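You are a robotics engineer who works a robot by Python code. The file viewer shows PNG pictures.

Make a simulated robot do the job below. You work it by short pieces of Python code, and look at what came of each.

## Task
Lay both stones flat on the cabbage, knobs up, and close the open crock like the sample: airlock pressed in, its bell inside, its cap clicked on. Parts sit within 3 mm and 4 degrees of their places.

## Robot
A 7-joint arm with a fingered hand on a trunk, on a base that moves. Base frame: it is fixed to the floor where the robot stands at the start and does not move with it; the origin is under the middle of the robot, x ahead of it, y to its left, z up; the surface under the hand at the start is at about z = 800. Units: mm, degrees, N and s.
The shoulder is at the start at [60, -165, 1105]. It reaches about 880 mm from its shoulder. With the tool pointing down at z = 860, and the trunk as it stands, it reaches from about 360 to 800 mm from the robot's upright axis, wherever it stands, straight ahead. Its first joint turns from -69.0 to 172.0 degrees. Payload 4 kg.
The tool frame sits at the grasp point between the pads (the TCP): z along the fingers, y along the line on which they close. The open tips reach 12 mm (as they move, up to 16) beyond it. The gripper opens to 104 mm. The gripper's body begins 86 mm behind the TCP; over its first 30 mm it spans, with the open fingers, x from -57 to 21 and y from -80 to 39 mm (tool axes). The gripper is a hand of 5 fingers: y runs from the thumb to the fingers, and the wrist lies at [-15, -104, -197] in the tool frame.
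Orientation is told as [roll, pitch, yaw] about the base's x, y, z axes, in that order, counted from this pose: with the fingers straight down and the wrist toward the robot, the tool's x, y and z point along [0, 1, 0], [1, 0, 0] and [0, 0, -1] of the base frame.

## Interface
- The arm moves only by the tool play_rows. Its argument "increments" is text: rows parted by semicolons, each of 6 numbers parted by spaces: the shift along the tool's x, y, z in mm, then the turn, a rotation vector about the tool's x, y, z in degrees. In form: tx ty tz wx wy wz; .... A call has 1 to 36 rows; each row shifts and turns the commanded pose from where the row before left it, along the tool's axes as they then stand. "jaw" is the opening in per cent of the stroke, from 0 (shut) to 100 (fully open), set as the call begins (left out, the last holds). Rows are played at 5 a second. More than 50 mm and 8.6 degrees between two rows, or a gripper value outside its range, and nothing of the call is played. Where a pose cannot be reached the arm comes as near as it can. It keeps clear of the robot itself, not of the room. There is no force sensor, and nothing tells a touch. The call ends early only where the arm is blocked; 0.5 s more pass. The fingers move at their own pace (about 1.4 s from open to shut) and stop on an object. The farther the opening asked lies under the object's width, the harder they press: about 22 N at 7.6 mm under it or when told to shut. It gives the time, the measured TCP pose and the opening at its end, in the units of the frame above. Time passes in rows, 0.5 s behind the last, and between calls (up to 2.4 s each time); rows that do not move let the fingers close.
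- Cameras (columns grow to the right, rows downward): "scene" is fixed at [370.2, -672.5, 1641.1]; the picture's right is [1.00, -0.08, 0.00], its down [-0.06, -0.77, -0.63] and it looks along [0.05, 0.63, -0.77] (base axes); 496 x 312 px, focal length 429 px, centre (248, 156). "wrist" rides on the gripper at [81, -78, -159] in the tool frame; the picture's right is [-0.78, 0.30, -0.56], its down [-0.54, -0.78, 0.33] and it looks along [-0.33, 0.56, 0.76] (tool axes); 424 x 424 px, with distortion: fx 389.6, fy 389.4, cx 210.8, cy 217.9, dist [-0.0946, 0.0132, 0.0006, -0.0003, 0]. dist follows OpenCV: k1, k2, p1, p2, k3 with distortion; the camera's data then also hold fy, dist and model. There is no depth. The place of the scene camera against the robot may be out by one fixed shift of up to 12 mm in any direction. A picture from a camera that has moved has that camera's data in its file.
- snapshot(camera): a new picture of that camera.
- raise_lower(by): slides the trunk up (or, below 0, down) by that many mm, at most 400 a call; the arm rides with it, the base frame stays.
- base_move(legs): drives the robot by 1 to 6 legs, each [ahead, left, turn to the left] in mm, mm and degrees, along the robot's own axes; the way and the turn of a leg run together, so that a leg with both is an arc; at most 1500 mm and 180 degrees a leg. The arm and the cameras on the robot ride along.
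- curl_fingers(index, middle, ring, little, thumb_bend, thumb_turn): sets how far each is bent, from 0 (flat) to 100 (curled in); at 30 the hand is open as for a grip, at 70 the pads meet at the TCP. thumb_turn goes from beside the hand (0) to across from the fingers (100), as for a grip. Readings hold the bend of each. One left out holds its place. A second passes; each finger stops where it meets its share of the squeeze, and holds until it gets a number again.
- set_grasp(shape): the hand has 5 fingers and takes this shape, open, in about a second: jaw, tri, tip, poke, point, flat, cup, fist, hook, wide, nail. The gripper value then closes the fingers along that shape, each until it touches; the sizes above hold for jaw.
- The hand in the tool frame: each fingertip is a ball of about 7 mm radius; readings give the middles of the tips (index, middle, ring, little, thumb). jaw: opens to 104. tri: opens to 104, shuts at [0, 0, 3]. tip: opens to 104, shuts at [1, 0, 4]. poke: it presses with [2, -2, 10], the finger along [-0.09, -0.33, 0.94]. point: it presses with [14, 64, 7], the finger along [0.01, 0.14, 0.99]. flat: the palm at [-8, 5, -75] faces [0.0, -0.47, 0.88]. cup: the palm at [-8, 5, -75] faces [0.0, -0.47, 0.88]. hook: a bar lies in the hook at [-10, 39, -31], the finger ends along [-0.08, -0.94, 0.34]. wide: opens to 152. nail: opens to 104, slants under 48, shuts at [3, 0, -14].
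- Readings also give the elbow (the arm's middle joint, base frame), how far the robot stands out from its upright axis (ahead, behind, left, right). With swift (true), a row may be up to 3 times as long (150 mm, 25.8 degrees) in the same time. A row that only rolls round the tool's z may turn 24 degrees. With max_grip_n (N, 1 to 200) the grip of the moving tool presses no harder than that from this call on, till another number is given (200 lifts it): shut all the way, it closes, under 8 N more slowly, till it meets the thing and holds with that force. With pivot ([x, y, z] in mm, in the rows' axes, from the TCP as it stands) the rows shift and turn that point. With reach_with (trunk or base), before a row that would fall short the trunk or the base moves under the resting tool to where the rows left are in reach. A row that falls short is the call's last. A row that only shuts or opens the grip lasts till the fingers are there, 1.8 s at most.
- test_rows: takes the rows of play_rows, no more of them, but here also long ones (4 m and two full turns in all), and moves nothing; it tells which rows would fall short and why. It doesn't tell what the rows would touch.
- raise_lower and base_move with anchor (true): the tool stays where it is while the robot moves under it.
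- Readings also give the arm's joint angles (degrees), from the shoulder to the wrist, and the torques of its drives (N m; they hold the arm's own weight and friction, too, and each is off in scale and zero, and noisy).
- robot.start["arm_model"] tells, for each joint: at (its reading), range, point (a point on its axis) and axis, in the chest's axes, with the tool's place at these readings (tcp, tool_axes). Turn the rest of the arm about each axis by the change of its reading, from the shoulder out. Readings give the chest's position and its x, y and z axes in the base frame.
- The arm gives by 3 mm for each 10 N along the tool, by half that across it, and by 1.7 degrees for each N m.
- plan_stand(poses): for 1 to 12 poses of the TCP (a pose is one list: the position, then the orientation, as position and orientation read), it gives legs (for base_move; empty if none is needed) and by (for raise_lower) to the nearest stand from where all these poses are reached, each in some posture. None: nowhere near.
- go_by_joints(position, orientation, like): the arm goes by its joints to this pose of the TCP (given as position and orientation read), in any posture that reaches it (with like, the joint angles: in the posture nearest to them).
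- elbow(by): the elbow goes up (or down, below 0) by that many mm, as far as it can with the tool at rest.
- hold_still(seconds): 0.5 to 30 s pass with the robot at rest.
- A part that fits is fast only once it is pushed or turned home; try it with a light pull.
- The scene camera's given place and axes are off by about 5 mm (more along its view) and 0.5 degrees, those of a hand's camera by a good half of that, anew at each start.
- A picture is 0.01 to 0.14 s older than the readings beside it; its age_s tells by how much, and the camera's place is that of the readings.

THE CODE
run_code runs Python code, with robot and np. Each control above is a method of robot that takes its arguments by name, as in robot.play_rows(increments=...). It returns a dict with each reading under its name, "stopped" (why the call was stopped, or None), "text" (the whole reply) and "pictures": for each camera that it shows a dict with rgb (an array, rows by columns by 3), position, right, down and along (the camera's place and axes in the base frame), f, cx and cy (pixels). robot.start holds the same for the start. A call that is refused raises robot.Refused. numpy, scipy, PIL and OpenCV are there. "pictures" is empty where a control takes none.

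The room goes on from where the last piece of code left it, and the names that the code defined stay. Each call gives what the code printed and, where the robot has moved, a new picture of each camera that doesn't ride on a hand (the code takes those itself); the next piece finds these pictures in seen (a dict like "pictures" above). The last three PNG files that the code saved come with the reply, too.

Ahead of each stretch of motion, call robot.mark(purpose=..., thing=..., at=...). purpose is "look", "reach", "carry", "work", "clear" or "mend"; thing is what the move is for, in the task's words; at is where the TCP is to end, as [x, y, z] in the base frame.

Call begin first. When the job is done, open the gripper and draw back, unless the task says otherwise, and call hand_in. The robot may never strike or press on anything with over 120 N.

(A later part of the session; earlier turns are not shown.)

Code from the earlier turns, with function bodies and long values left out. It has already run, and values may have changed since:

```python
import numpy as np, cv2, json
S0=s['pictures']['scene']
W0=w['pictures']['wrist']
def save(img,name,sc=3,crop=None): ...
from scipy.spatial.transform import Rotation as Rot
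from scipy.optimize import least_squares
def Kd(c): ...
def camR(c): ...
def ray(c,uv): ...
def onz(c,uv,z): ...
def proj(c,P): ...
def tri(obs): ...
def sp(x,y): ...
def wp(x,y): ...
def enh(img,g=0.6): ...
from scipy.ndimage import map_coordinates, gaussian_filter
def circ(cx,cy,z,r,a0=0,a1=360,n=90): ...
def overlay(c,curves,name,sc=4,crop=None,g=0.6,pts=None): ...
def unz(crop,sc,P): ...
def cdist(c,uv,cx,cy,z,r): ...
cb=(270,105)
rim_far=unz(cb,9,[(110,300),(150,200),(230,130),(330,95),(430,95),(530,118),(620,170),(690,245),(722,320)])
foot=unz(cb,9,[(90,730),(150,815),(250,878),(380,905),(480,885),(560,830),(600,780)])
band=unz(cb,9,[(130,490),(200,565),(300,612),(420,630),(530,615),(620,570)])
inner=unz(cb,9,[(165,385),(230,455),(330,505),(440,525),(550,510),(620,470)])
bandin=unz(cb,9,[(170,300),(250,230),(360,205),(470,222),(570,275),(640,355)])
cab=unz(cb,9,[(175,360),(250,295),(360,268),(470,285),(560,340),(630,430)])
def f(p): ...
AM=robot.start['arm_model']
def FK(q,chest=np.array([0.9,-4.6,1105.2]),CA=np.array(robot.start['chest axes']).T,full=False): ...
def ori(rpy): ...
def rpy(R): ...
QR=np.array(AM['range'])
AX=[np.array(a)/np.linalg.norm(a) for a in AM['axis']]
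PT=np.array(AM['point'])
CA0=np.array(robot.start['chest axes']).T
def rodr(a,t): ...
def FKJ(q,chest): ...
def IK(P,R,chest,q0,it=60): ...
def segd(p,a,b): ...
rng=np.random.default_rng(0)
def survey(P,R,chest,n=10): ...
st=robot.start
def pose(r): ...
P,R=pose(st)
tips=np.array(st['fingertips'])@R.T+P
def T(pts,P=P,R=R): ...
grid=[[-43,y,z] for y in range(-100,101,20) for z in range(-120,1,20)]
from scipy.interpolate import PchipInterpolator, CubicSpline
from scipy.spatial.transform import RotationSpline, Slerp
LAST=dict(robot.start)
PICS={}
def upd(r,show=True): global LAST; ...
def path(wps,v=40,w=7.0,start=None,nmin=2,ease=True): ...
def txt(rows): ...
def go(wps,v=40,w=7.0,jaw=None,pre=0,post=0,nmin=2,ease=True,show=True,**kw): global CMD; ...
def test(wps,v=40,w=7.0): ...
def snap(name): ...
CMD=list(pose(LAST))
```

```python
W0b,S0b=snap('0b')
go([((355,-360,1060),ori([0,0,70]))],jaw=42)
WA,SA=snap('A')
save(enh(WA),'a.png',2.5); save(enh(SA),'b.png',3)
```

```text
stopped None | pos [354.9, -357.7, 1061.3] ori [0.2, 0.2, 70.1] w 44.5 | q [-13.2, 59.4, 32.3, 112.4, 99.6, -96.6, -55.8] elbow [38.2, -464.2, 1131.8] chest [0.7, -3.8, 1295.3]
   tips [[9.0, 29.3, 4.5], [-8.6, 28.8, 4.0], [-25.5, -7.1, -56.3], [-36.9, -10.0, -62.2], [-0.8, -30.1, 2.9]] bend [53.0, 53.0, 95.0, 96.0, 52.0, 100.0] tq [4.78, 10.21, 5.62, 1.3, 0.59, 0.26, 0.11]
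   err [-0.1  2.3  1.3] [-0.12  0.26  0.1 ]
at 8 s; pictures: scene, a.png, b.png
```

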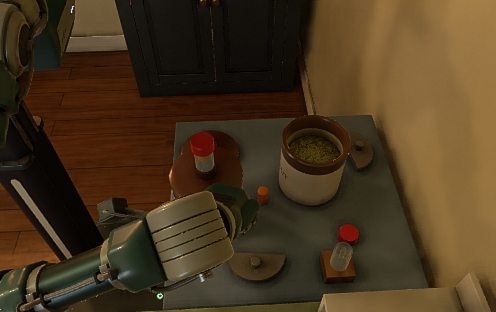

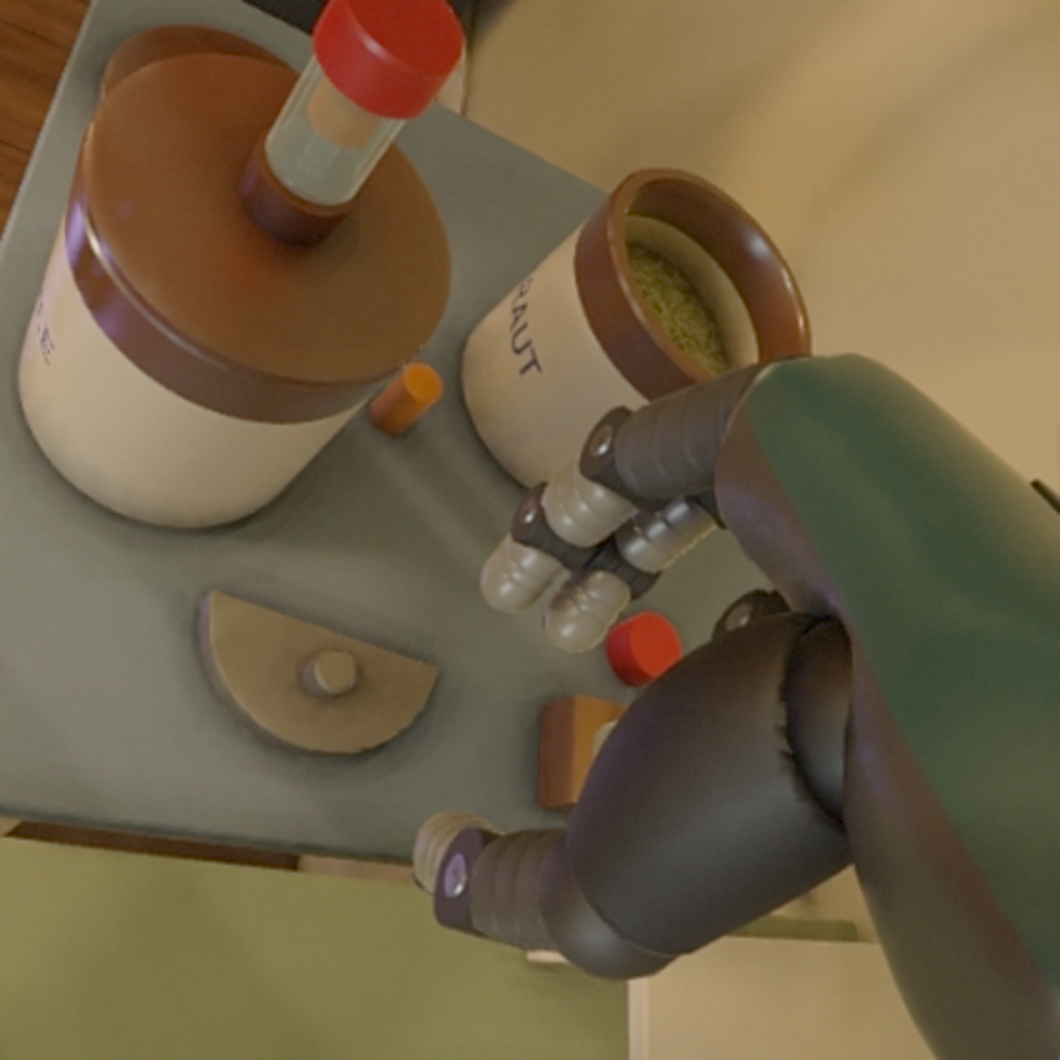

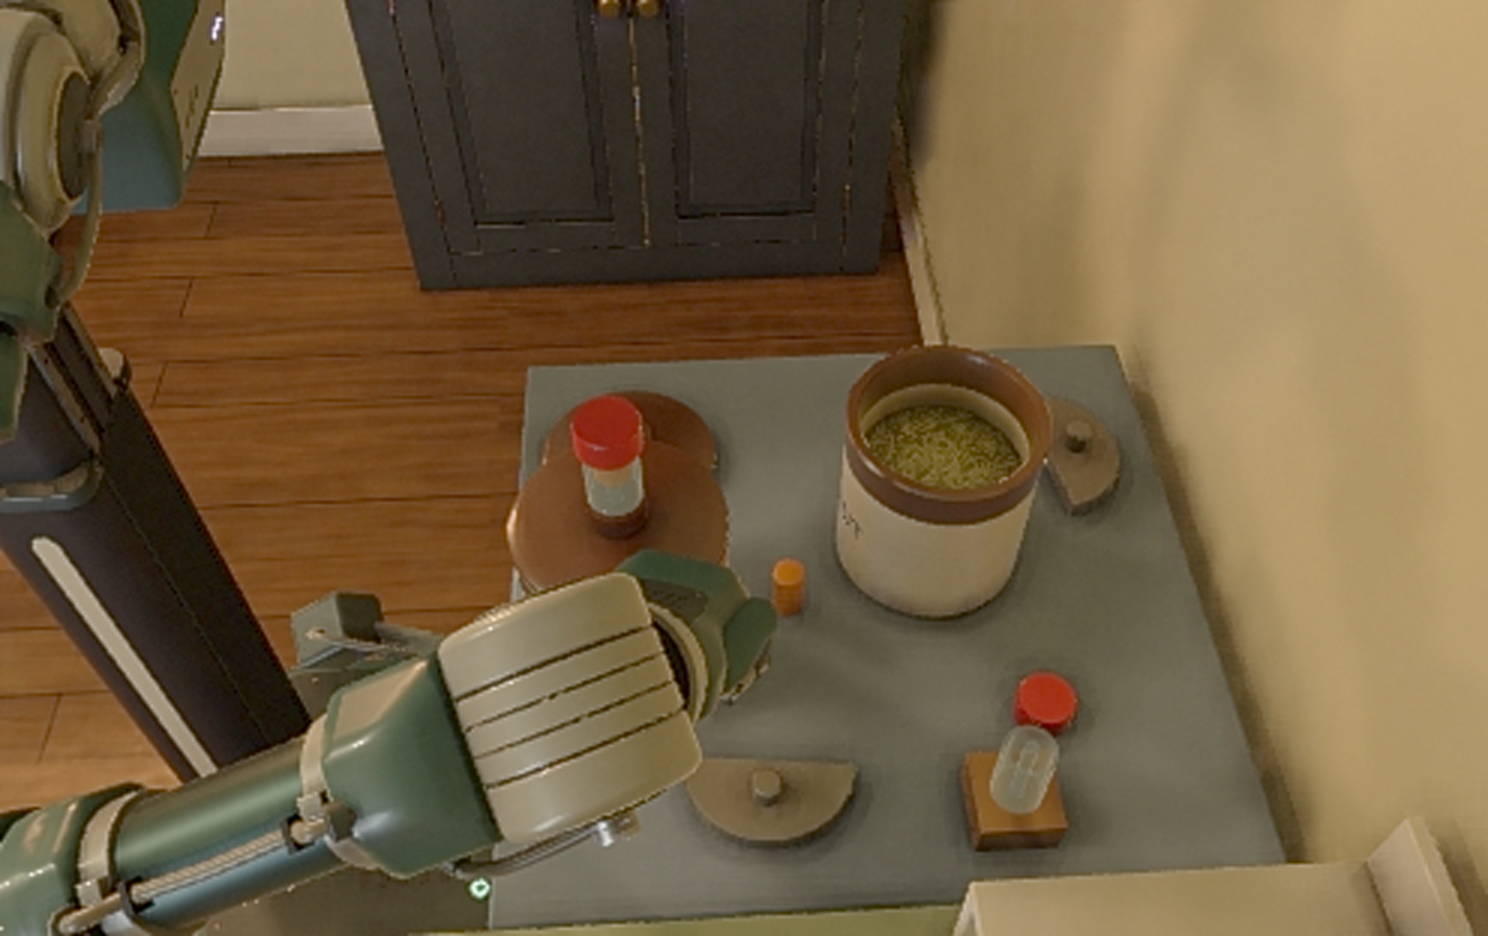

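```python
def a25(x,y): return np.array([(x+.5)/2.5-.5,(y+.5)/2.5-.5])
print('cap top',tri([(W0,wp(80,141)),(WA,a25(655,646))]), tri([(S0,sp(992,664)),(WA,a25(655,646))]))
print('stone corner',tri([(W0,wp(17,310)),(WA,a25(439,668))]),tri([(S0,sp(676,772)),(WA,a25(439,668))]))
print('block corner',tri([(W0,unz((0,40),7,(318,510))),(WA,a25(575,696))]))
print('knob',tri([(S0,sp(527,803)),(WA,a25(336,672))]))
print('bell',tri([(S0,sp(564,452)),(WA,a25(423,383))]))
print('samplecap',tri([(S0,sp(261,200)),(WA,a25(402,22))]))
save(enh(WA),'a.png',9,(70,225,190,315)); save(enh(WA),'b.png',6,(0,0,200,220)); save(enh(WA),'c.png',7,(175,55,335,205))
```

```text
cap top (array([ 636.81, -214.04,  782.99]), [array([-0.41,  0.36]), array([0.51, 0.11])]) (array([ 631.89, -215.56,  787.82]), [array([-0.01,  0.26]), array([ 0.15, -0.34])])
stone corner (array([ 479.24, -260.89,  798.7 ]), [array([-0.91,  1.24]), array([1.52, 0.1 ])]) (array([ 483.3 , -256.66,  787.61]), [array([-0.08,  0.33]), array([ 0.29, -0.47])])
block corner (array([ 564.33, -261.92,  800.2 ]), [array([-1.13,  1.24]), array([1.67, 0.23])])
knob (array([ 416.32, -277.56,  812.9 ]), [array([-0.05,  0.14]), array([ 0.16, -0.22])])
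bell (array([ 449.77, -104.88,  813.25]), [array([0.15, 0.96]), array([ 0.4 , -1.62])])
samplecap (array([ 327.97, -127.32, 1026.41]), [array([1.35, 1.52]), array([-1.19, -5.09])])
at 8 s; pictures: a.png, b.png, c.png
```

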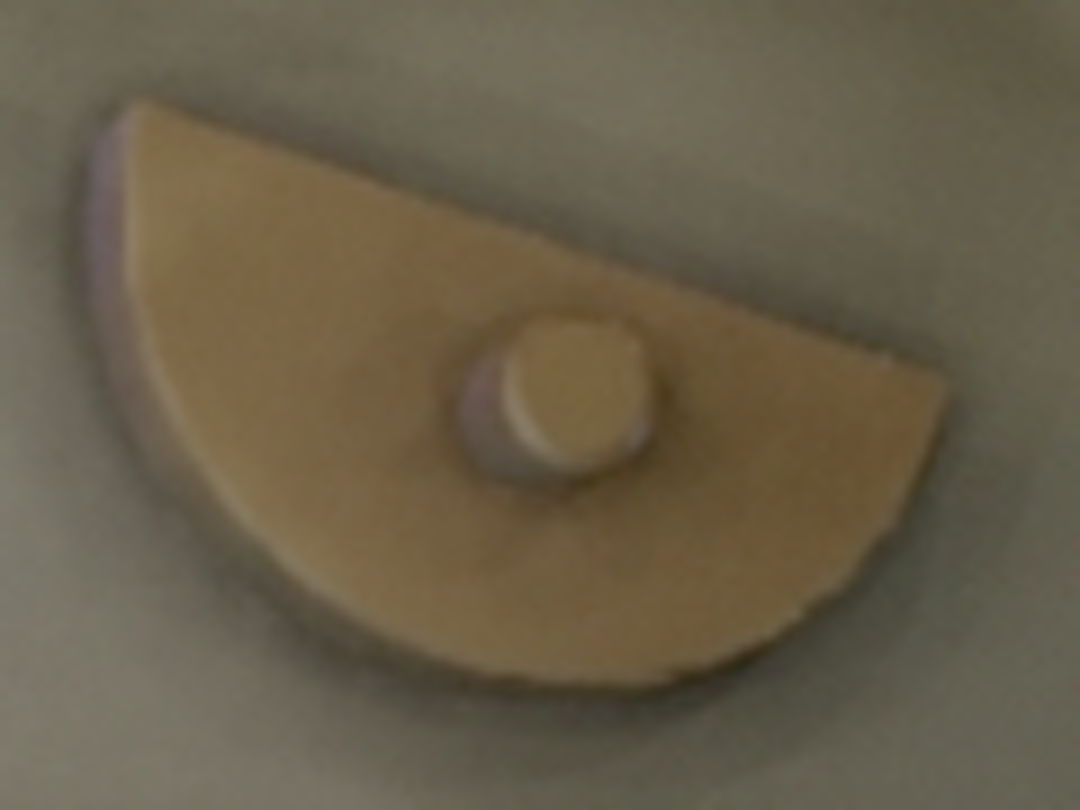

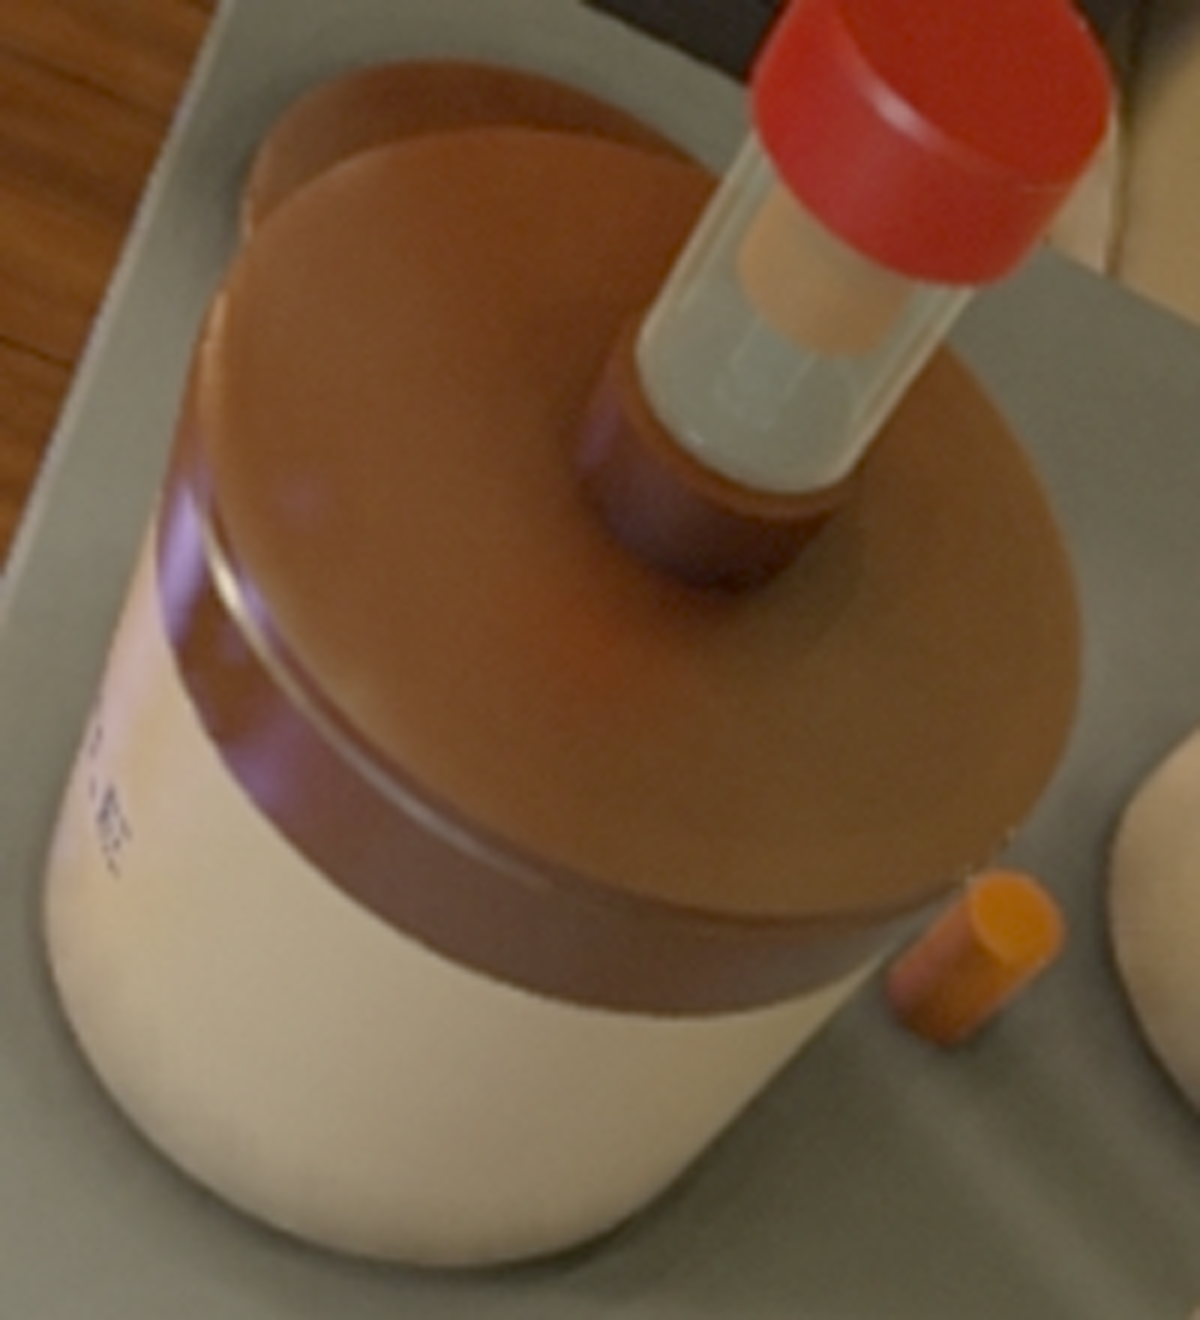

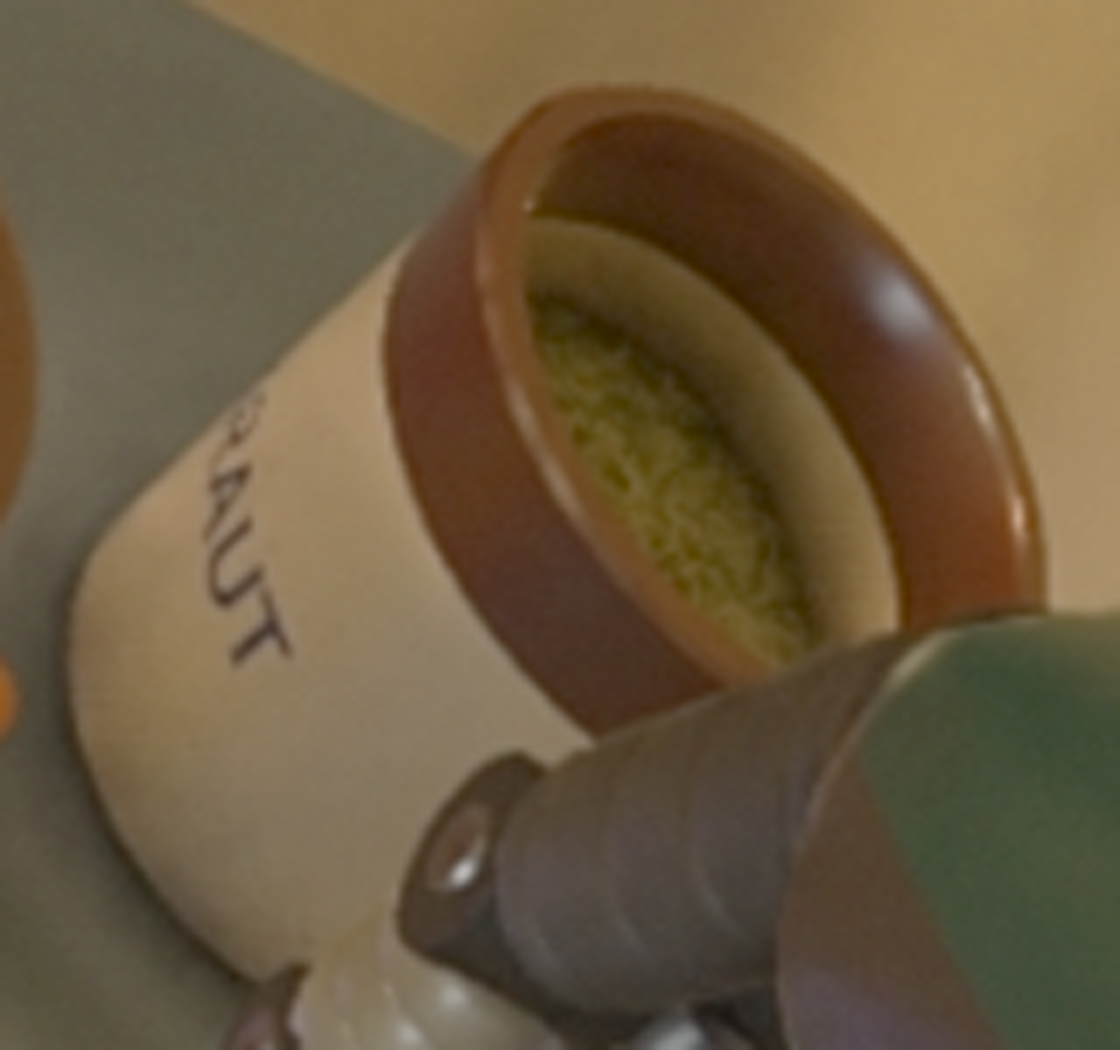

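```python
PAR={};PRI={}
def par(n,v,s=1e3): PAR[n]=float(v);PRI[n]=(float(v),s)
for k in 'xyz':
    par('ht'+k,0,2.0);par('hr'+k,0,0.25);par('st'+k,0,8);par('sr'+k,0,0.45)
par('wf',0,0.003);par('sf',0,0.003)
CAMS={'S0':S0,'W0':W0,'WA':WA,'SA':SA}
def cam(key,p=None):
    p=p or PAR; c=CAMS[key] if isinstance(key,str) else key
    wr='dist' in c; t,r,f=('ht','hr','wf') if wr else ('st','sr','sf')
    R=camR(c).T
    o=dict(c); pos=c['position']+R@np.array([p[t+k] for k in 'xyz'])
    R=R@Rot.from_rotvec(np.radians([p[r+k] for k in 'xyz'])).as_matrix()
    if isinstance(key,str) and key+'_tx' in p:
        pos=pos+np.array([p[key+'_t'+k] for k in 'xyz']); R=Rot.from_rotvec(np.radians([p[key+'_r'+k] for k in 'xyz'])).as_matrix()@R
    o['position']=pos;o['right'],o['down'],o['along']=R.T
    o['f']=c['f']*(1+p[f]);o['fy']=c.get('fy',c['f'])*(1+p[f])
    return o
def addcam(key,c,st=0.4,sr=0.06):
    CAMS[key]=c
    if 'dist' in c:
        for k in 'xyz': par(key+'_t'+k,0,st);par(key+'_r'+k,0,sr)
addcam('W0',W0);addcam('WA',WA)
def C(x,y,z,r):
    def fn(p,t):
        g=lambda e: eval(e,{},p) if isinstance(e,str) else e
        a=np.radians(t);R=g(r);return np.c_[g(x)+R*np.cos(a),g(y)+R*np.sin(a),np.full(len(a),g(z))]
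    fn.tr=(0,360);return fn
def chord(n):
    def fn(p,t):
        a=np.radians(p[n+'a']);u=np.array([np.cos(a),np.sin(a),0]);v=np.array([-u[1],u[0],0])
        return np.array([p[n+'x'],p[n+'y'],p[n+'z'] if n+'z' in p else p['zT']+p['sth']])+u*p['ste']+np.outer(t,v)
    fn.tr=(-70,70);return fn
def knob(n,h,r='kr'):
    def fn(p,t):
        a=np.radians(p[n+'a']);z=p[n+'z'] if n+'z' in p else p['zT']+p['sth']
        return C(p[n+'x']+p['kd']*np.cos(a),p[n+'y']+p['kd']*np.sin(a),z+(p['kh'] if h else 0),r)(p,t)
    fn.tr=(0,360);return fn
OBS={}
def assoc(key,fn,uv):
    t=np.linspace(*fn.tr,721);q=proj(cam(key),fn(PAR,t))
    return t[np.argmin(((uv[:,None]-q[None])**2).sum(2),1)]
def normals(key,fn,t):
    c=cam(key);d=proj(c,fn(PAR,t+.1))-proj(c,fn(PAR,t-.1));d/=np.linalg.norm(d,axis=1)[:,None];return np.c_[d[:,1],-d[:,0]]
def obs(name,key,fn,uv,s=0.5): OBS[name]=dict(key=key,fn=fn,uv=np.array(uv,float),s=s)
PTS={}
def solve(free=None,it=4,names=None,show=True):
    O={k:o for k,o in OBS.items() if names is None or k in names}
    PT_={k:o for k,o in PTS.items() if names is None or k in names}
    free=free or list(PAR)
    for _ in range(it):
        for o in O.values(): o['t']=assoc(o['key'],o['fn'],o['uv']);o['n']=normals(o['key'],o['fn'],o['t'])
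        keys={o['key'] for o in O.values()}|{o['key'] for o in PT_.values()}
        def res(x,det=False):
            p=dict(PAR);p.update(zip(free,x));cs={k:cam(k,p) for k in keys}
            r={k:((proj(cs[o['key']],o['fn'](p,o['t']))-o['uv'])*o['n']).sum(1) for k,o in O.items()}
            r.update({k:(proj(cs[o['key']],o['fn'](p))-o['uv']).ravel() for k,o in PT_.items()})
            if det: return r
            e=np.concatenate([v/(O.get(k) or PT_[k])['s'] for k,v in r.items()])
            e=np.sign(e)*np.sqrt(2*2.25*(np.sqrt(1+e*e/2.25)-1))
            return np.r_[e,[(p[k]-PRI[k][0])/PRI[k][1] for k in free]]
        s=least_squares(res,[PAR[k] for k in free],x_scale='jac',max_nfev=8,diff_step=None)
        PAR.update(zip(free,map(float,s.x)))
    sd=np.sqrt(np.diag(np.linalg.pinv(s.jac.T@s.jac)))
    if show:
        print('  '.join('%s=%.2f(%.2f)'%(k,PAR[k],e) for k,e in zip(free,sd) if '_' not in k))
        print('  '.join('%s:%.2f'%(k,np.sqrt(np.mean(v**2))) for k,v in res(s.x,True).items()))
def snapedge(key,uv,n,rg=1.5,thr=2.0):
    img=gaussian_filter(np.asarray(CAMS[key]['rgb'],float),(0.5,0.5,0)) 
    s=np.arange(-rg-1,rg+1.01,0.1);tn=np.c_[-n[:,1],n[:,0]];prof=0
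    for o in (-1,-.5,0,.5,1):
        q=uv[:,None]+s[None,:,None]*n[:,None]+o*tn[:,None]
        prof=prof+np.stack([map_coordinates(img[...,k],[q[...,1],q[...,0]],order=3,mode='nearest') for k in range(3)],-1)/5
    g=np.linalg.norm(prof[:,10:]-prof[:,:-10],axis=2);ss=(s[10:]+s[:-10])/2
    i=g.argmax(1);ok=(i>1)&(i<len(ss)-2)&(g.max(1)>thr)
    return uv+ss[i][:,None]*n,ok
def refine(name,rg=1.5,step=3,thr=2.0):
    o=OBS[name];key,fn=o['key'],o['fn']
    if 'tt' not in o:
        t=assoc(key,fn,o['uv'])
        if fn.tr==(0,360): t=np.degrees(np.unwrap(np.radians(t)))
        o['tt']=(t.min(),t.max())
    t=np.linspace(*o['tt'],200);q=proj(cam(key),fn(PAR,t));L=np.linalg.norm(np.diff(q,axis=0),axis=1).sum()
    t=np.linspace(*o['tt'],int(np.clip(L/step,4,30)))
    uv,ok=snapedge(key,proj(cam(key),fn(PAR,t)),normals(key,fn,t),rg,thr)
    if ok.sum()>=2: o['uv']=uv[ok]
def auto(name,key,fn,t0,t1,s=0.5,rg=2.5,**k):
    OBS[name]=dict(key=key,fn=fn,tt=(t0,t1),s=s,uv=proj(cam(key),fn(PAR,np.linspace(t0,t1,3))));refine(name,rg,**k)
def show(key,name,sc=3,crop=None,extra=[]):
    O=[o for o in OBS.values() if o['key']==key]
    overlay(cam(key),[o['fn'](PAR,np.linspace(*o['fn'].tr,60)) for o in O]+extra,name,sc,crop,pts=np.concatenate([o['uv'] for o in O]) if O else None)
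for n,v in dict(zT=772,cx=572,cy=-55,cR=75,cH=152,cB=118,cRi=64,cBi=112,cC=92,cRt=66,mx=322,my=-122,mL=158,mLR=75,s1x=417,s1y=-252,s1a=-93,sR=63,ste=1,sth=16,kd=27,kr=10,kh=20,px=633,py=-215,pR=21,pH=18,bx=449,by=-105,bR=10,bH=38,mP=235,s2x=700,s2y=45,s2a=5).items(): par(n,v)
F=dict(foot=C('cx','cy','zT+1','cR'),band=C('cx','cy','zT+cB','cR'),rim=C('cx','cy','zT+cH-1.5','cR-0.5'),rimi=C('cx','cy','zT+cH','cRt'),bandi=C('cx','cy','zT+cBi','cRi'),cab=C('cx','cy','zT+cC','cRi'),
 mfoot=C('mx','my','zT+1','cR'),mband=C('mx','my','zT+cB','cR'),mlid=C('mx','my','zT+mL','mLR'),mcapb=C('mx','my','zT+mP','pR'),mcapt=C('mx','my','zT+mP+pH','pR'),
 s1=C('s1x','s1y','zT+sth','sR'),s1b=C('s1x','s1y','zT','sR'),s1c=chord('s1'),k1t=knob('s1',1),k1b=knob('s1',0),
 s2=C('s2x','s2y','zT+sth','sR'),s2b=C('s2x','s2y','zT','sR'),s2c=chord('s2'),k2t=knob('s2',1),k2b=knob('s2',0),
 pt=C('px','py','zT+pH','pR'),pb=C('px','py','zT','pR'),bt=C('bx','by','zT+bH','bR'),bb=C('bx','by','zT','bR'))
def ob(key,f,crop,sc,P,s=0.5): obs(key+f,key,F[f],unz(crop,sc,P),s)
for f,u in dict(rim=rim_far,foot=foot,band=band,rimi=inner,bandi=bandin,cab=cab).items(): obs('S0'+f,'S0',F[f],u)
ca=(160,115)
ob('S0','mband',ca,9,[(140,765),(200,830),(300,880),(420,897),(550,875),(660,810),(720,735)])
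ob('S0','mfoot',ca,9,[(570,1135),(640,1095),(700,1035),(740,960)])
ob('S0','mlid',ca,9,[(90,540),(125,430),(200,352),(270,315),(540,285),(630,330),(700,400),(740,490)])
ob('S0','mcapt',ca,9,[(275,230),(310,172),(380,150),(450,172),(485,230)]);ob('S0','mcapb',ca,9,[(290,325),(330,362),(385,376),(440,360),(478,320)])
ob('S0','bt',ca,9,[(878,680),(895,650),(925,640),(960,652),(975,685),(955,715),(925,722)]);ob('S0','bb',ca,9,[(885,790),(905,807),(925,811),(955,800)])
ob('S0','s2',cb,9,[(730,250),(800,275),(870,320),(915,380),(925,440),(900,510),(850,550),(800,570)]);ob('S0','s2c',cb,9,[(725,415),(755,490),(785,560)])
ob('S0','k2b',cb,9,[(770,390),(795,412),(825,395)],1);ob('S0','k2t',cb,9,[(768,340),(790,318),(820,322),(838,350),(820,372),(790,368)],1)
c5=(150,100)
ob('S0','pt',c5,5,[(941,665),(955,633),(992,620),(1030,635),(1045,668)]);ob('S0','pb',c5,5,[(1005,726),(1025,717),(1036,700)],1)
ob('S0','s1c',c5,5,[(430,763),(520,765),(600,768),(670,771)]);ob('S0','s1',c5,5,[(425,852),(470,888),(530,902),(600,886),(650,842),(672,795)])
ob('S0','k1t',c5,5,[(503,803),(510,785),(527,780),(546,788),(551,805),(540,822),(520,824)],1)
c=(0,40)
ob('W0','pt',c,7,[(190,160),(220,128),(280,122),(350,155),(395,220),(380,270),(320,288),(240,265),(195,215)]);ob('W0','pb',c,7,[(172,255),(200,310),(260,345),(320,347),(355,328)])
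c=(70,225)
ob('WA','s1c',c,9,[(170,108),(350,172),(550,242),(750,312),(920,370)]);ob('WA','s1',c,9,[(130,140),(130,250),(165,390),(250,530),(400,640),(600,685),(750,650),(860,565),(930,430)])
ob('WA','s1b',c,9,[(88,200),(92,320),(140,450),(230,570),(350,650)],1)
ob('WA','k1t',c,9,[(503,380),(525,332),(580,315),(635,335),(655,395),(635,450),(580,470),(525,445)]);ob('WA','k1b',c,9,[(465,375),(460,420),(490,470),(535,485)],.8)
c=(0,0)
ob('WA','mfoot',c,6,[(47,920),(80,1040),(170,1160),(300,1240),(450,1266),(570,1240),(640,1195)])
ob('WA','mband',c,6,[(158,590),(190,700),(280,840),(420,945),(580,1005),(700,1015),(820,993)])
ob('WA','mlid',c,6,[(260,220),(350,155),(480,128),(620,140),(710,172),(960,350),(1040,470),(1080,620),(1060,760)])
ob('WA','mcapb',c,6,[(752,110),(780,185),(850,250),(930,282),(990,280)]);ob('WA','mcapt',c,6,[(835,10),(880,90),(960,160),(1050,188),(1100,140),(1105,60)],1)
ob('WA','bt',c,6,[(972,895),(1000,872),(1040,885),(1062,925),(1045,960),(1010,962),(980,935)]);ob('WA','bb',c,6,[(888,990),(905,1025),(945,1045)])
c=(175,55)
ob('WA','foot',c,7,[(80,580),(68,680),(100,800),(170,910),(250,975)]);ob('WA','band',c,7,[(395,275),(383,370),(410,490),(480,620),(580,730)])
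ob('WA','rim',c,7,[(520,120),(600,86),(700,97),(820,180),(930,310),(1010,450),(1043,580)]);ob('WA','rimi',c,7,[(527,240),(530,330),(570,440),(650,560),(760,655)])
ob('WA','bandi',c,7,[(545,217),(640,238),(750,320),(840,440),(892,560),(900,620)]);ob('WA','cab',c,7,[(545,288),(620,320),(700,400),(770,510),(812,630)],1)
obs('WApt','WA',F['pt'],[a25(*u) for u in [(640,615),(665,616),(681,640),(680,662),(650,678),(632,655)]],1)
import time;t0=time.time();solve();print(time.time()-t0)
show('WA','a.png',3);show('S0','b.png',5,(150,100,440,312))
```

```text
htx=0.28(1.69)  hrx=-0.27(0.16)  stx=7.78(3.23)  srx=-0.21(0.19)  hty=1.11(1.47)  hry=0.01(0.13)  sty=2.60(3.22)  sry=-0.15(0.20)  htz=-0.55(1.73)  hrz=-0.05(0.18)  stz=2.18(7.20)  srz=-0.14(0.20)  wf=-0.00(0.00)  sf=-0.00(0.00)  zT=758.65(8.15)  cx=577.47(4.62)  cy=-50.17(5.51)  cR=75.60(1.22)  cH=157.50(2.59)  cB=123.24(2.09)  cRi=64.96(1.34)  cBi=123.86(2.23)  cC=98.73(2.01)  cRt=68.15(1.18)  mx=330.90(1.62)  my=-132.40(4.18)  mL=163.26(2.79)  mLR=76.16(1.25)  s1x=427.30(2.35)  s1y=-247.89(2.59)  s1a=-97.13(0.43)  sR=62.72(1.07)  ste=1.42(0.68)  sth=17.89(1.50)  kd=27.20(0.83)  kr=10.69(0.27)  kh=18.09(1.04)  px=639.52(5.41)  py=-216.58(3.19)  pR=21.88(0.37)  pH=22.16(0.63)  bx=455.59(2.89)  by=-103.17(4.67)  bR=12.38(0.33)  bH=43.70(1.13)  mP=245.15(4.04)  s2x=694.31(6.50)  s2y=26.19(6.77)  s2a=8.41(1.44)
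S0rim:0.33  S0foot:0.25  S0band:0.41  S0rimi:0.40  S0bandi:0.27  S0cab:0.43  S0mband:0.31  S0mfoot:0.31  S0mlid:0.34  S0mcapt:0.27  S0mcapb:0.34  S0bt:0.20  S0bb:0.19  S0s2:0.15  S0s2c:0.48  S0k2b:0.85  S0k2t:0.40  S0pt:0.53  S0pb:0.36  S0s1c:0.24  S0s1:0.29  S0k1t:0.39  W0pt:0.23  W0pb:0.28  WAs1c:0.16  WAs1:0.33  WAs1b:0.62  WAk1t:0.33  WAk1b:0.85  WAmfoot:0.67  WAmband:0.35  WAmlid:0.26  WAmcapb:0.35  WAmcapt:1.26  WAbt:0.20  WAbb:0.21  WAfoot:0.24  WAband:0.22  WArim:0.93  WArimi:0.49  WAbandi:0.40  WAcab:0.78  WApt:0.44
14.02830958366394
at 8 s; pictures: a.png, b.png
```

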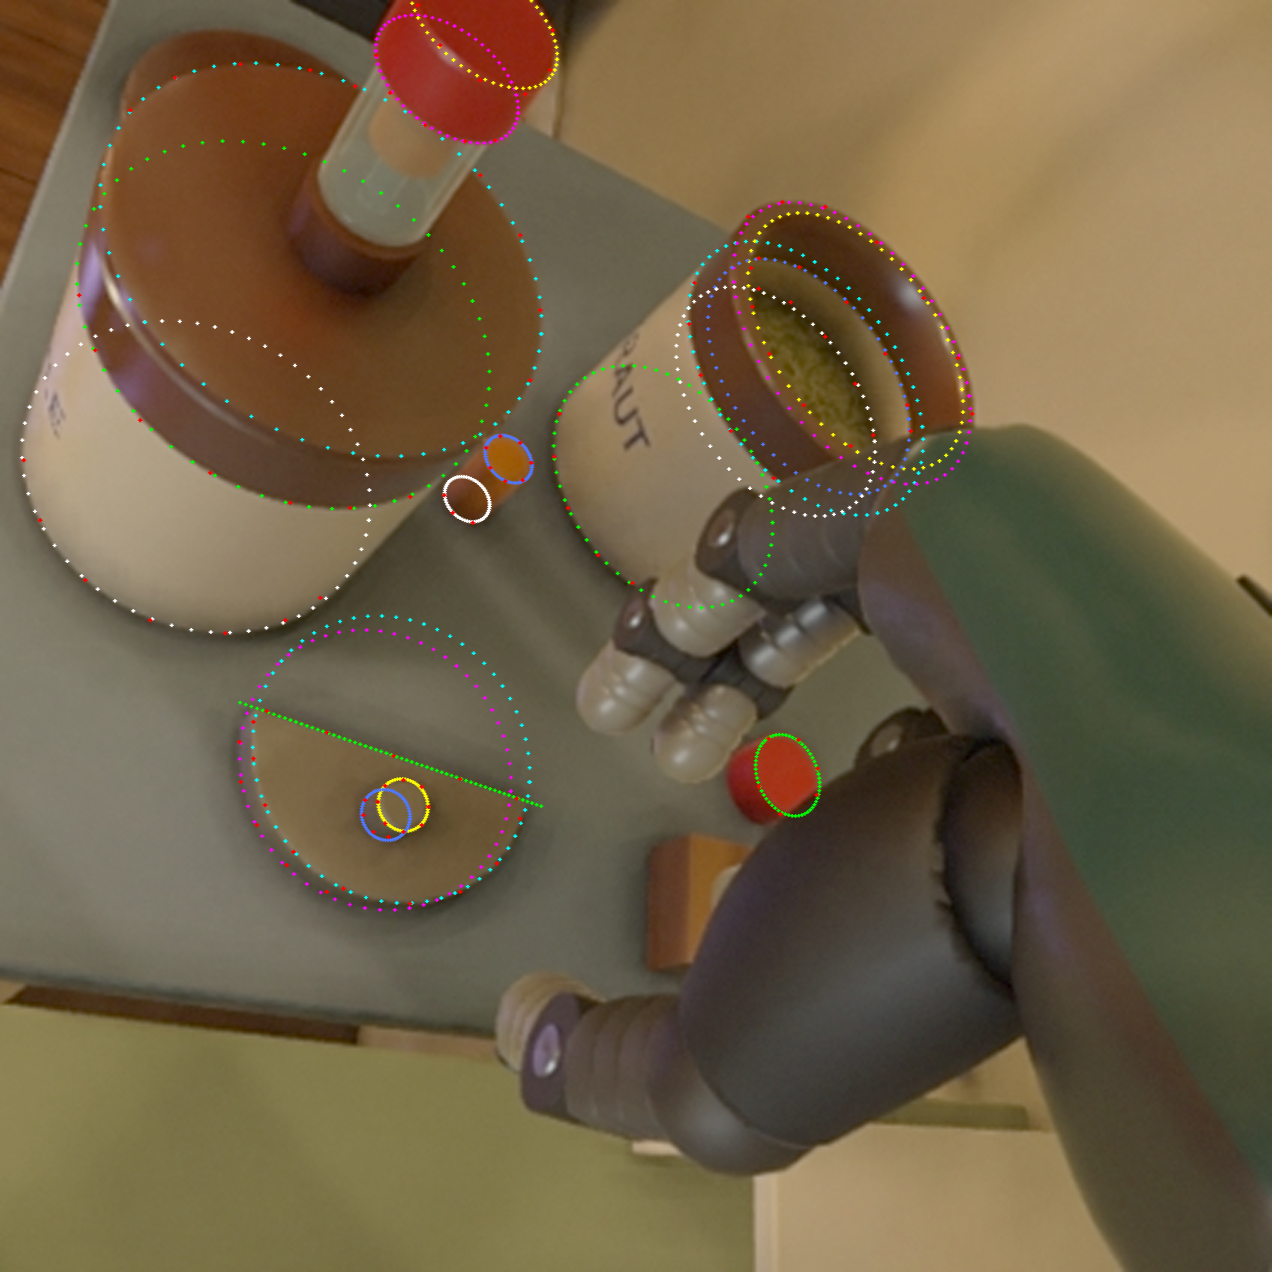

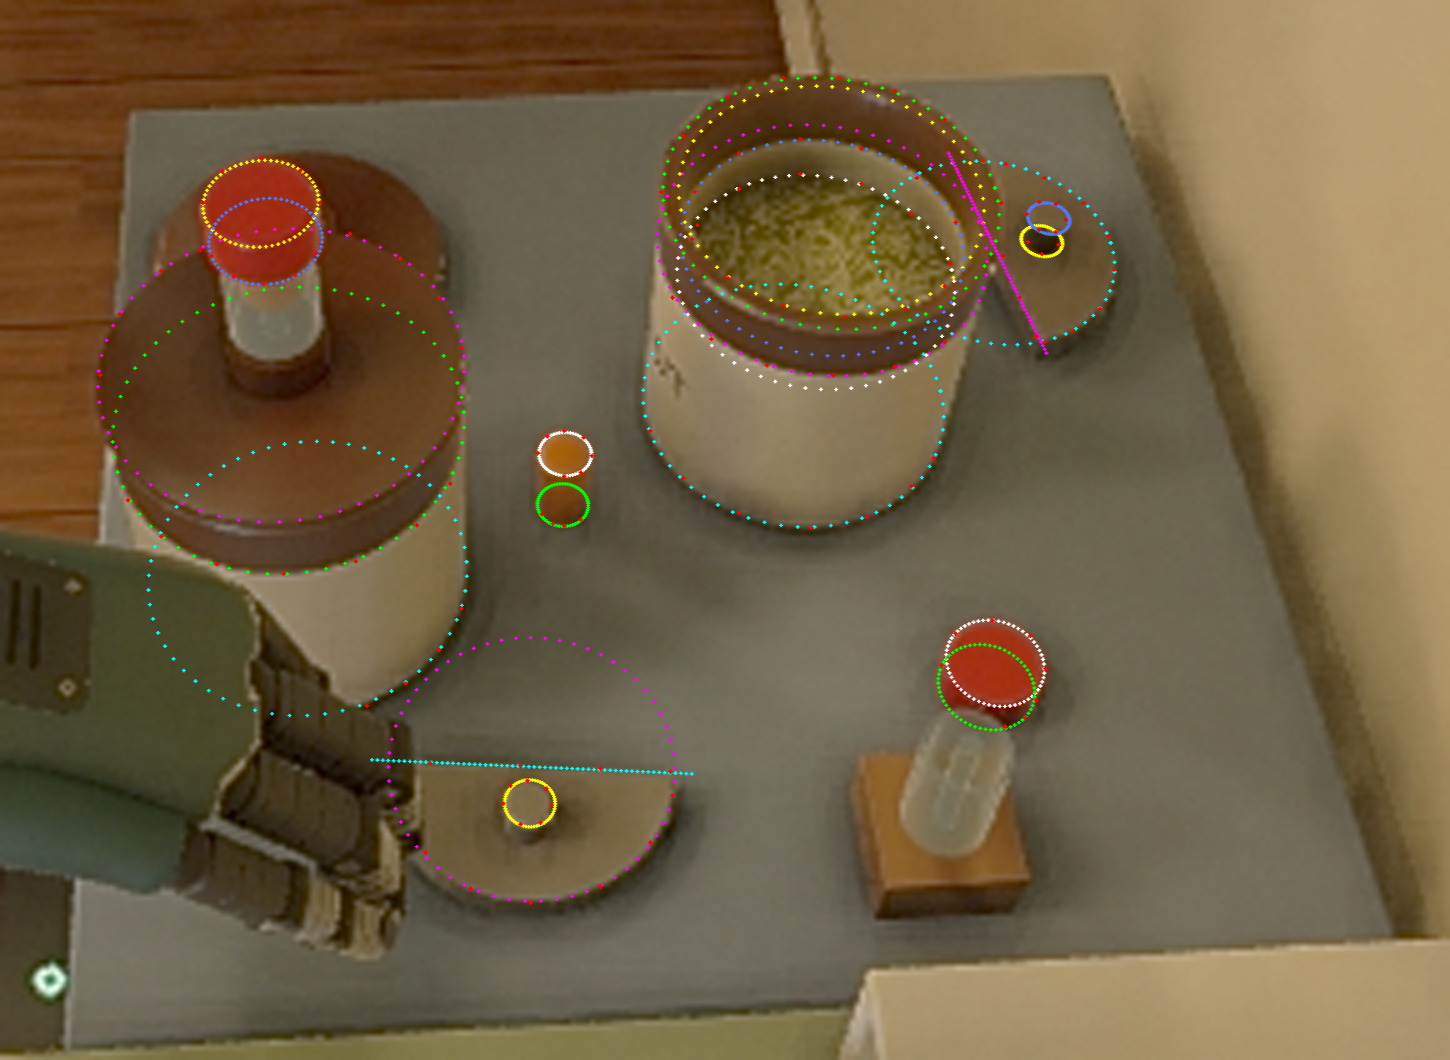

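```python
def toolcam(key):
    c=cam(key);o=dict(c);P,R=c['P'],c['R']
    o['position']=R.T@(c['position']-P)
    for k in('right','down','along'):o[k]=R.T@c[k]
    return o
def onplane(c,uv,ax,val):
    v=ray(c,uv);p=c['position'];return p+v*((val-p[ax])/v[...,ax])[...,None]
ta=toolcam('WA');t0=toolcam('W0');print(ta['position'],t0['position'])
for x in (15,19,22):
    print(x,'A pip,dip',onplane(ta,a25(600,443),0,x),onplane(ta,a25(528,513),0,x),'0:',onplane(t0,a25(618,433),0,x),onplane(t0,a25(563,458),0,x))
for x in (6,9,12):
    print(x,'thumb ip',onplane(ta,a25(457,875),0,x),onplane(t0,a25(425,958),0,x),'mcp',onplane(ta,a25(600,905),0,x-9),onplane(t0,a25(590,890),0,x-9))
def sph(c,P,r,n=40):
    P=np.array(P,float);v=P-c['position'];v/=np.linalg.norm(v);a=np.cross(v,[0.3,0.1,1]);a/=np.linalg.norm(a);b=np.cross(v,a)
    t=np.linspace(0,2*np.pi,n);return P+r*(np.outer(np.cos(t),a)+np.outer(np.sin(t),b))
overlay(ta,[sph(ta,p,7) for p in WA['tips']],'a.png',5,(150,140,350,400))
save(enh(S0b,0.45),'b.png',8,(110,190,250,312))
```

```text
[  79.35  -81.23 -160.49] [  80.68  -77.05 -161.72]
15 A pip,dip [ 15.    44.46 -29.21] [15.   36.03 -8.31] 0: [ 15.    49.9  -33.59] [ 15.    54.33 -13.03]
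19 A pip,dip [ 19.    36.64 -37.37] [ 19.    28.74 -17.77] 0: [ 19.    42.17 -41.39] [ 19.    46.32 -22.09]
22 A pip,dip [ 22.    30.78 -43.49] [ 22.    23.27 -24.87] 0: [ 22.    36.37 -47.24] [ 22.    40.32 -28.88]
6 thumb ip [  6.   -39.17 -15.09] [  6.   -48.85 -12.36] mcp [ -3.   -41.82 -43.61] [ -3.   -34.91 -39.1 ]
9 thumb ip [  9.   -40.89 -21.03] [  9.   -49.98 -18.36] mcp [  0.   -43.25 -47.87] [  0.   -36.42 -43.5 ]
12 thumb ip [ 12.   -42.61 -26.98] [ 12.   -51.11 -24.36] mcp [  3.   -44.69 -52.12] [  3.   -37.93 -47.9 ]
at 8 s; pictures: a.png, b.png
```

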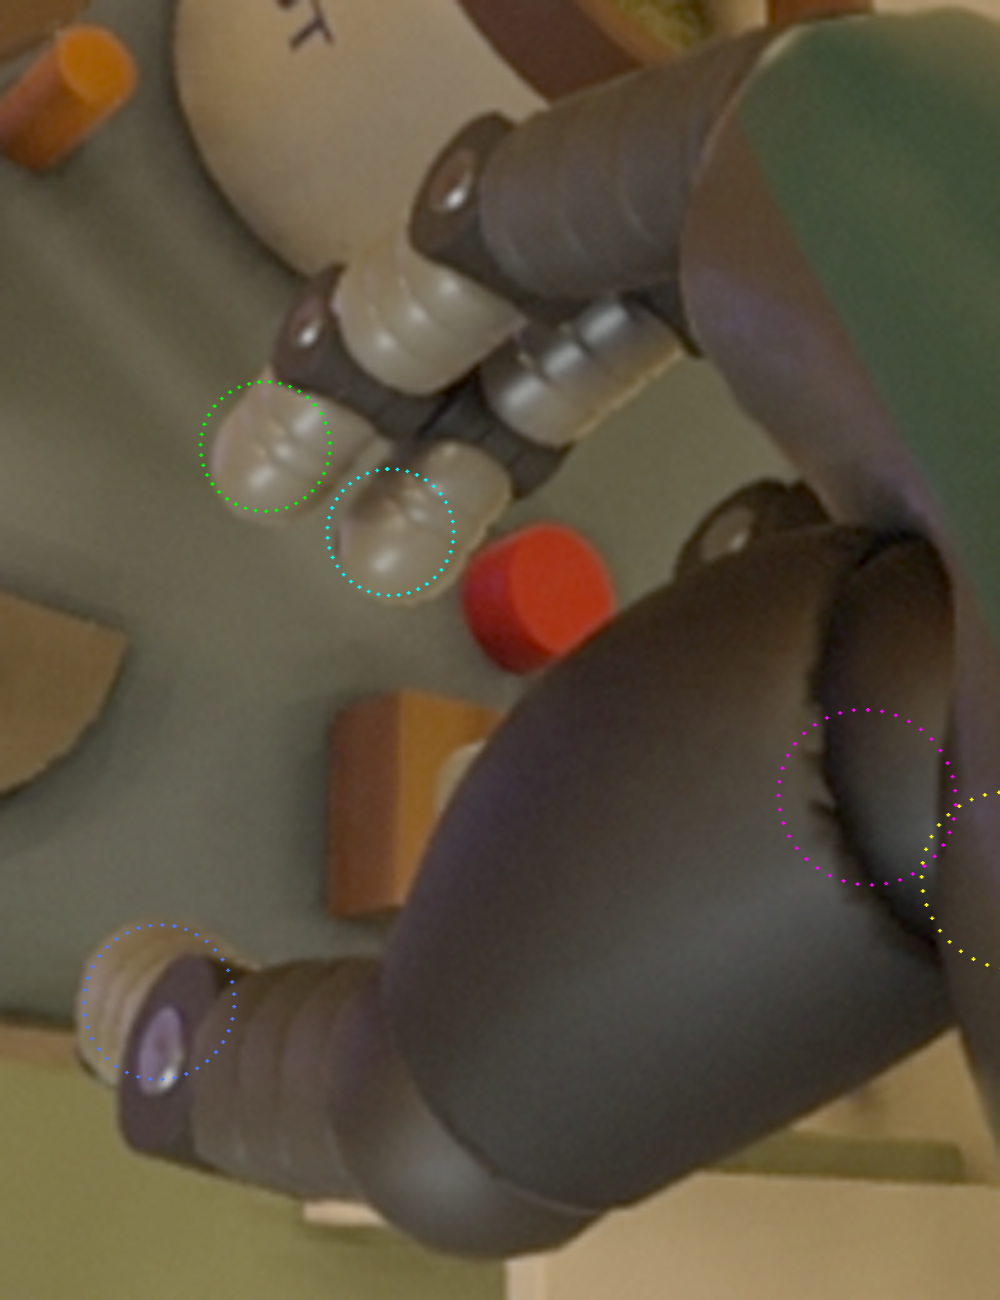

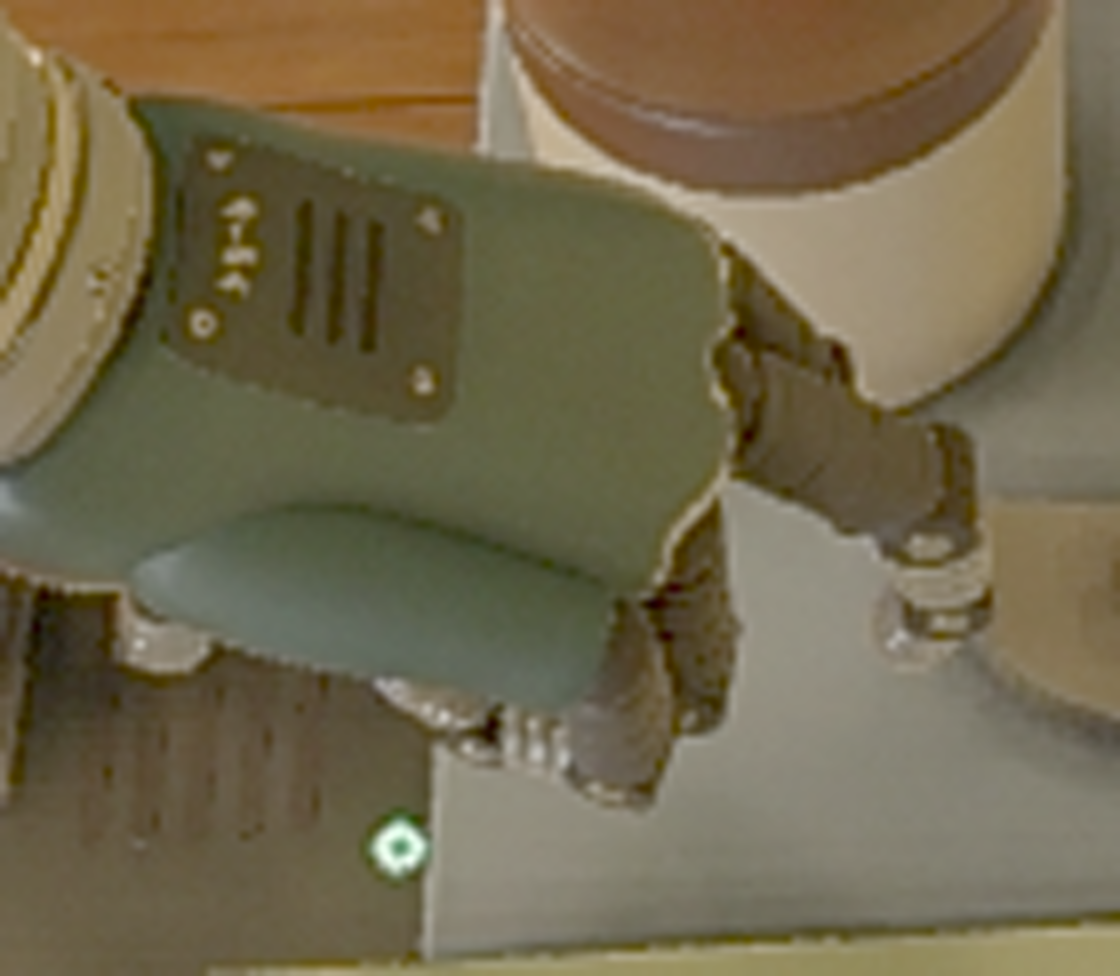

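```python
for k,(c,s) in PICS.items():
    P,R=c['P'],c['R']
    print(k,c['position'],R.T@(c['position']-P),Rot.from_matrix(R.T@camR(c).T).as_rotvec(degrees=True),c['age_s'])
print({k:round(v,2) for k,v in PAR.items() if '_' in k})
w=robot.snapshot(camera='wrist');print(w['text'],w['taken']);c=w['pictures']['wrist'];print(c['position'],c['along'],WA['along'],np.abs(c['rgb'].astype(float)-WA['rgb']).mean())
print(LAST['text'])
print(FK(LAST['joint angles'],np.array(LAST['chest position']),np.array(LAST['chest axes']).T))
```

```text
0 [ 227.3 -343.6 1282.6] [  81.3   -75.92 -161.53] [-38.48  38.37 143.66] 0.037
0b [ 224.7 -344.5 1281.4] [  79.9  -78.8 -159.6] [-38.38  38.39 143.73] 0.045
A [ 253.1 -405.5 1222.1] [  80.01  -80.16 -160.24] [-38.54  38.52 143.47] 0.044
{'W0_tx': -0.05, 'W0_rx': 0.0, 'W0_ty': 0.01, 'W0_ry': 0.01, 'W0_tz': -0.02, 'W0_rz': 0.0, 'WA_tx': 0.03, 'WA_rx': -0.0, 'WA_ty': -0.0, 'WA_ry': -0.01, 'WA_tz': 0.03, 'WA_rz': -0.01}
taken 
[ 253.1 -405.5 1222.1] [ 0.5   0.41 -0.76] [ 0.5   0.41 -0.76] 1.002434511095289
t: 8.0
position: [354.9, -357.7, 1061.3]
orientation: [0.2, 0.2, 70.1]
gripper_width: 44.5
shape: tri
bend: [53.0, 53.0, 95.0, 96.0, 52.0, 100.0]
fingertips: [[9.0, 29.3, 4.5], [-8.6, 28.8, 4.0], [-25.5, -7.1, -56.3], [-36.9, -10.0, -62.2], [-0.8, -30.1, 2.9]]
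joint angles: [-13.2, 59.4, 32.3, 112.4, 99.6, -96.6, -55.8]
joint torques: [4.78, 10.21, 5.62, 1.3, 0.59, 0.26, 0.11]
elbow: [38.2, -464.2, 1131.8]
joints allow a turn about the tool's z of: [140.0, -140.0]
trunk travel left (down, up): [-790.0, 120.0]
robot x, y, heading: [1.1, 0.7, 0.1]
stands out: [421.0, 240.0, 240.0, 536.0]
chest position: [0.7, -3.8, 1295.3]
chest axes: [[1.0, 0.0, -0.001], [0.0, 1.0, 0.0039], [0.001, -0.0039, 1.0]]
(array([ 353.43, -353.69, 1062.46]), array([[-0.94,  0.34, -0.  ],
       [ 0.34,  0.94, -0.01],
       [ 0.  , -0.01, -1.  ]]))
at 8 s; pictures: none, as the robot has not moved
```

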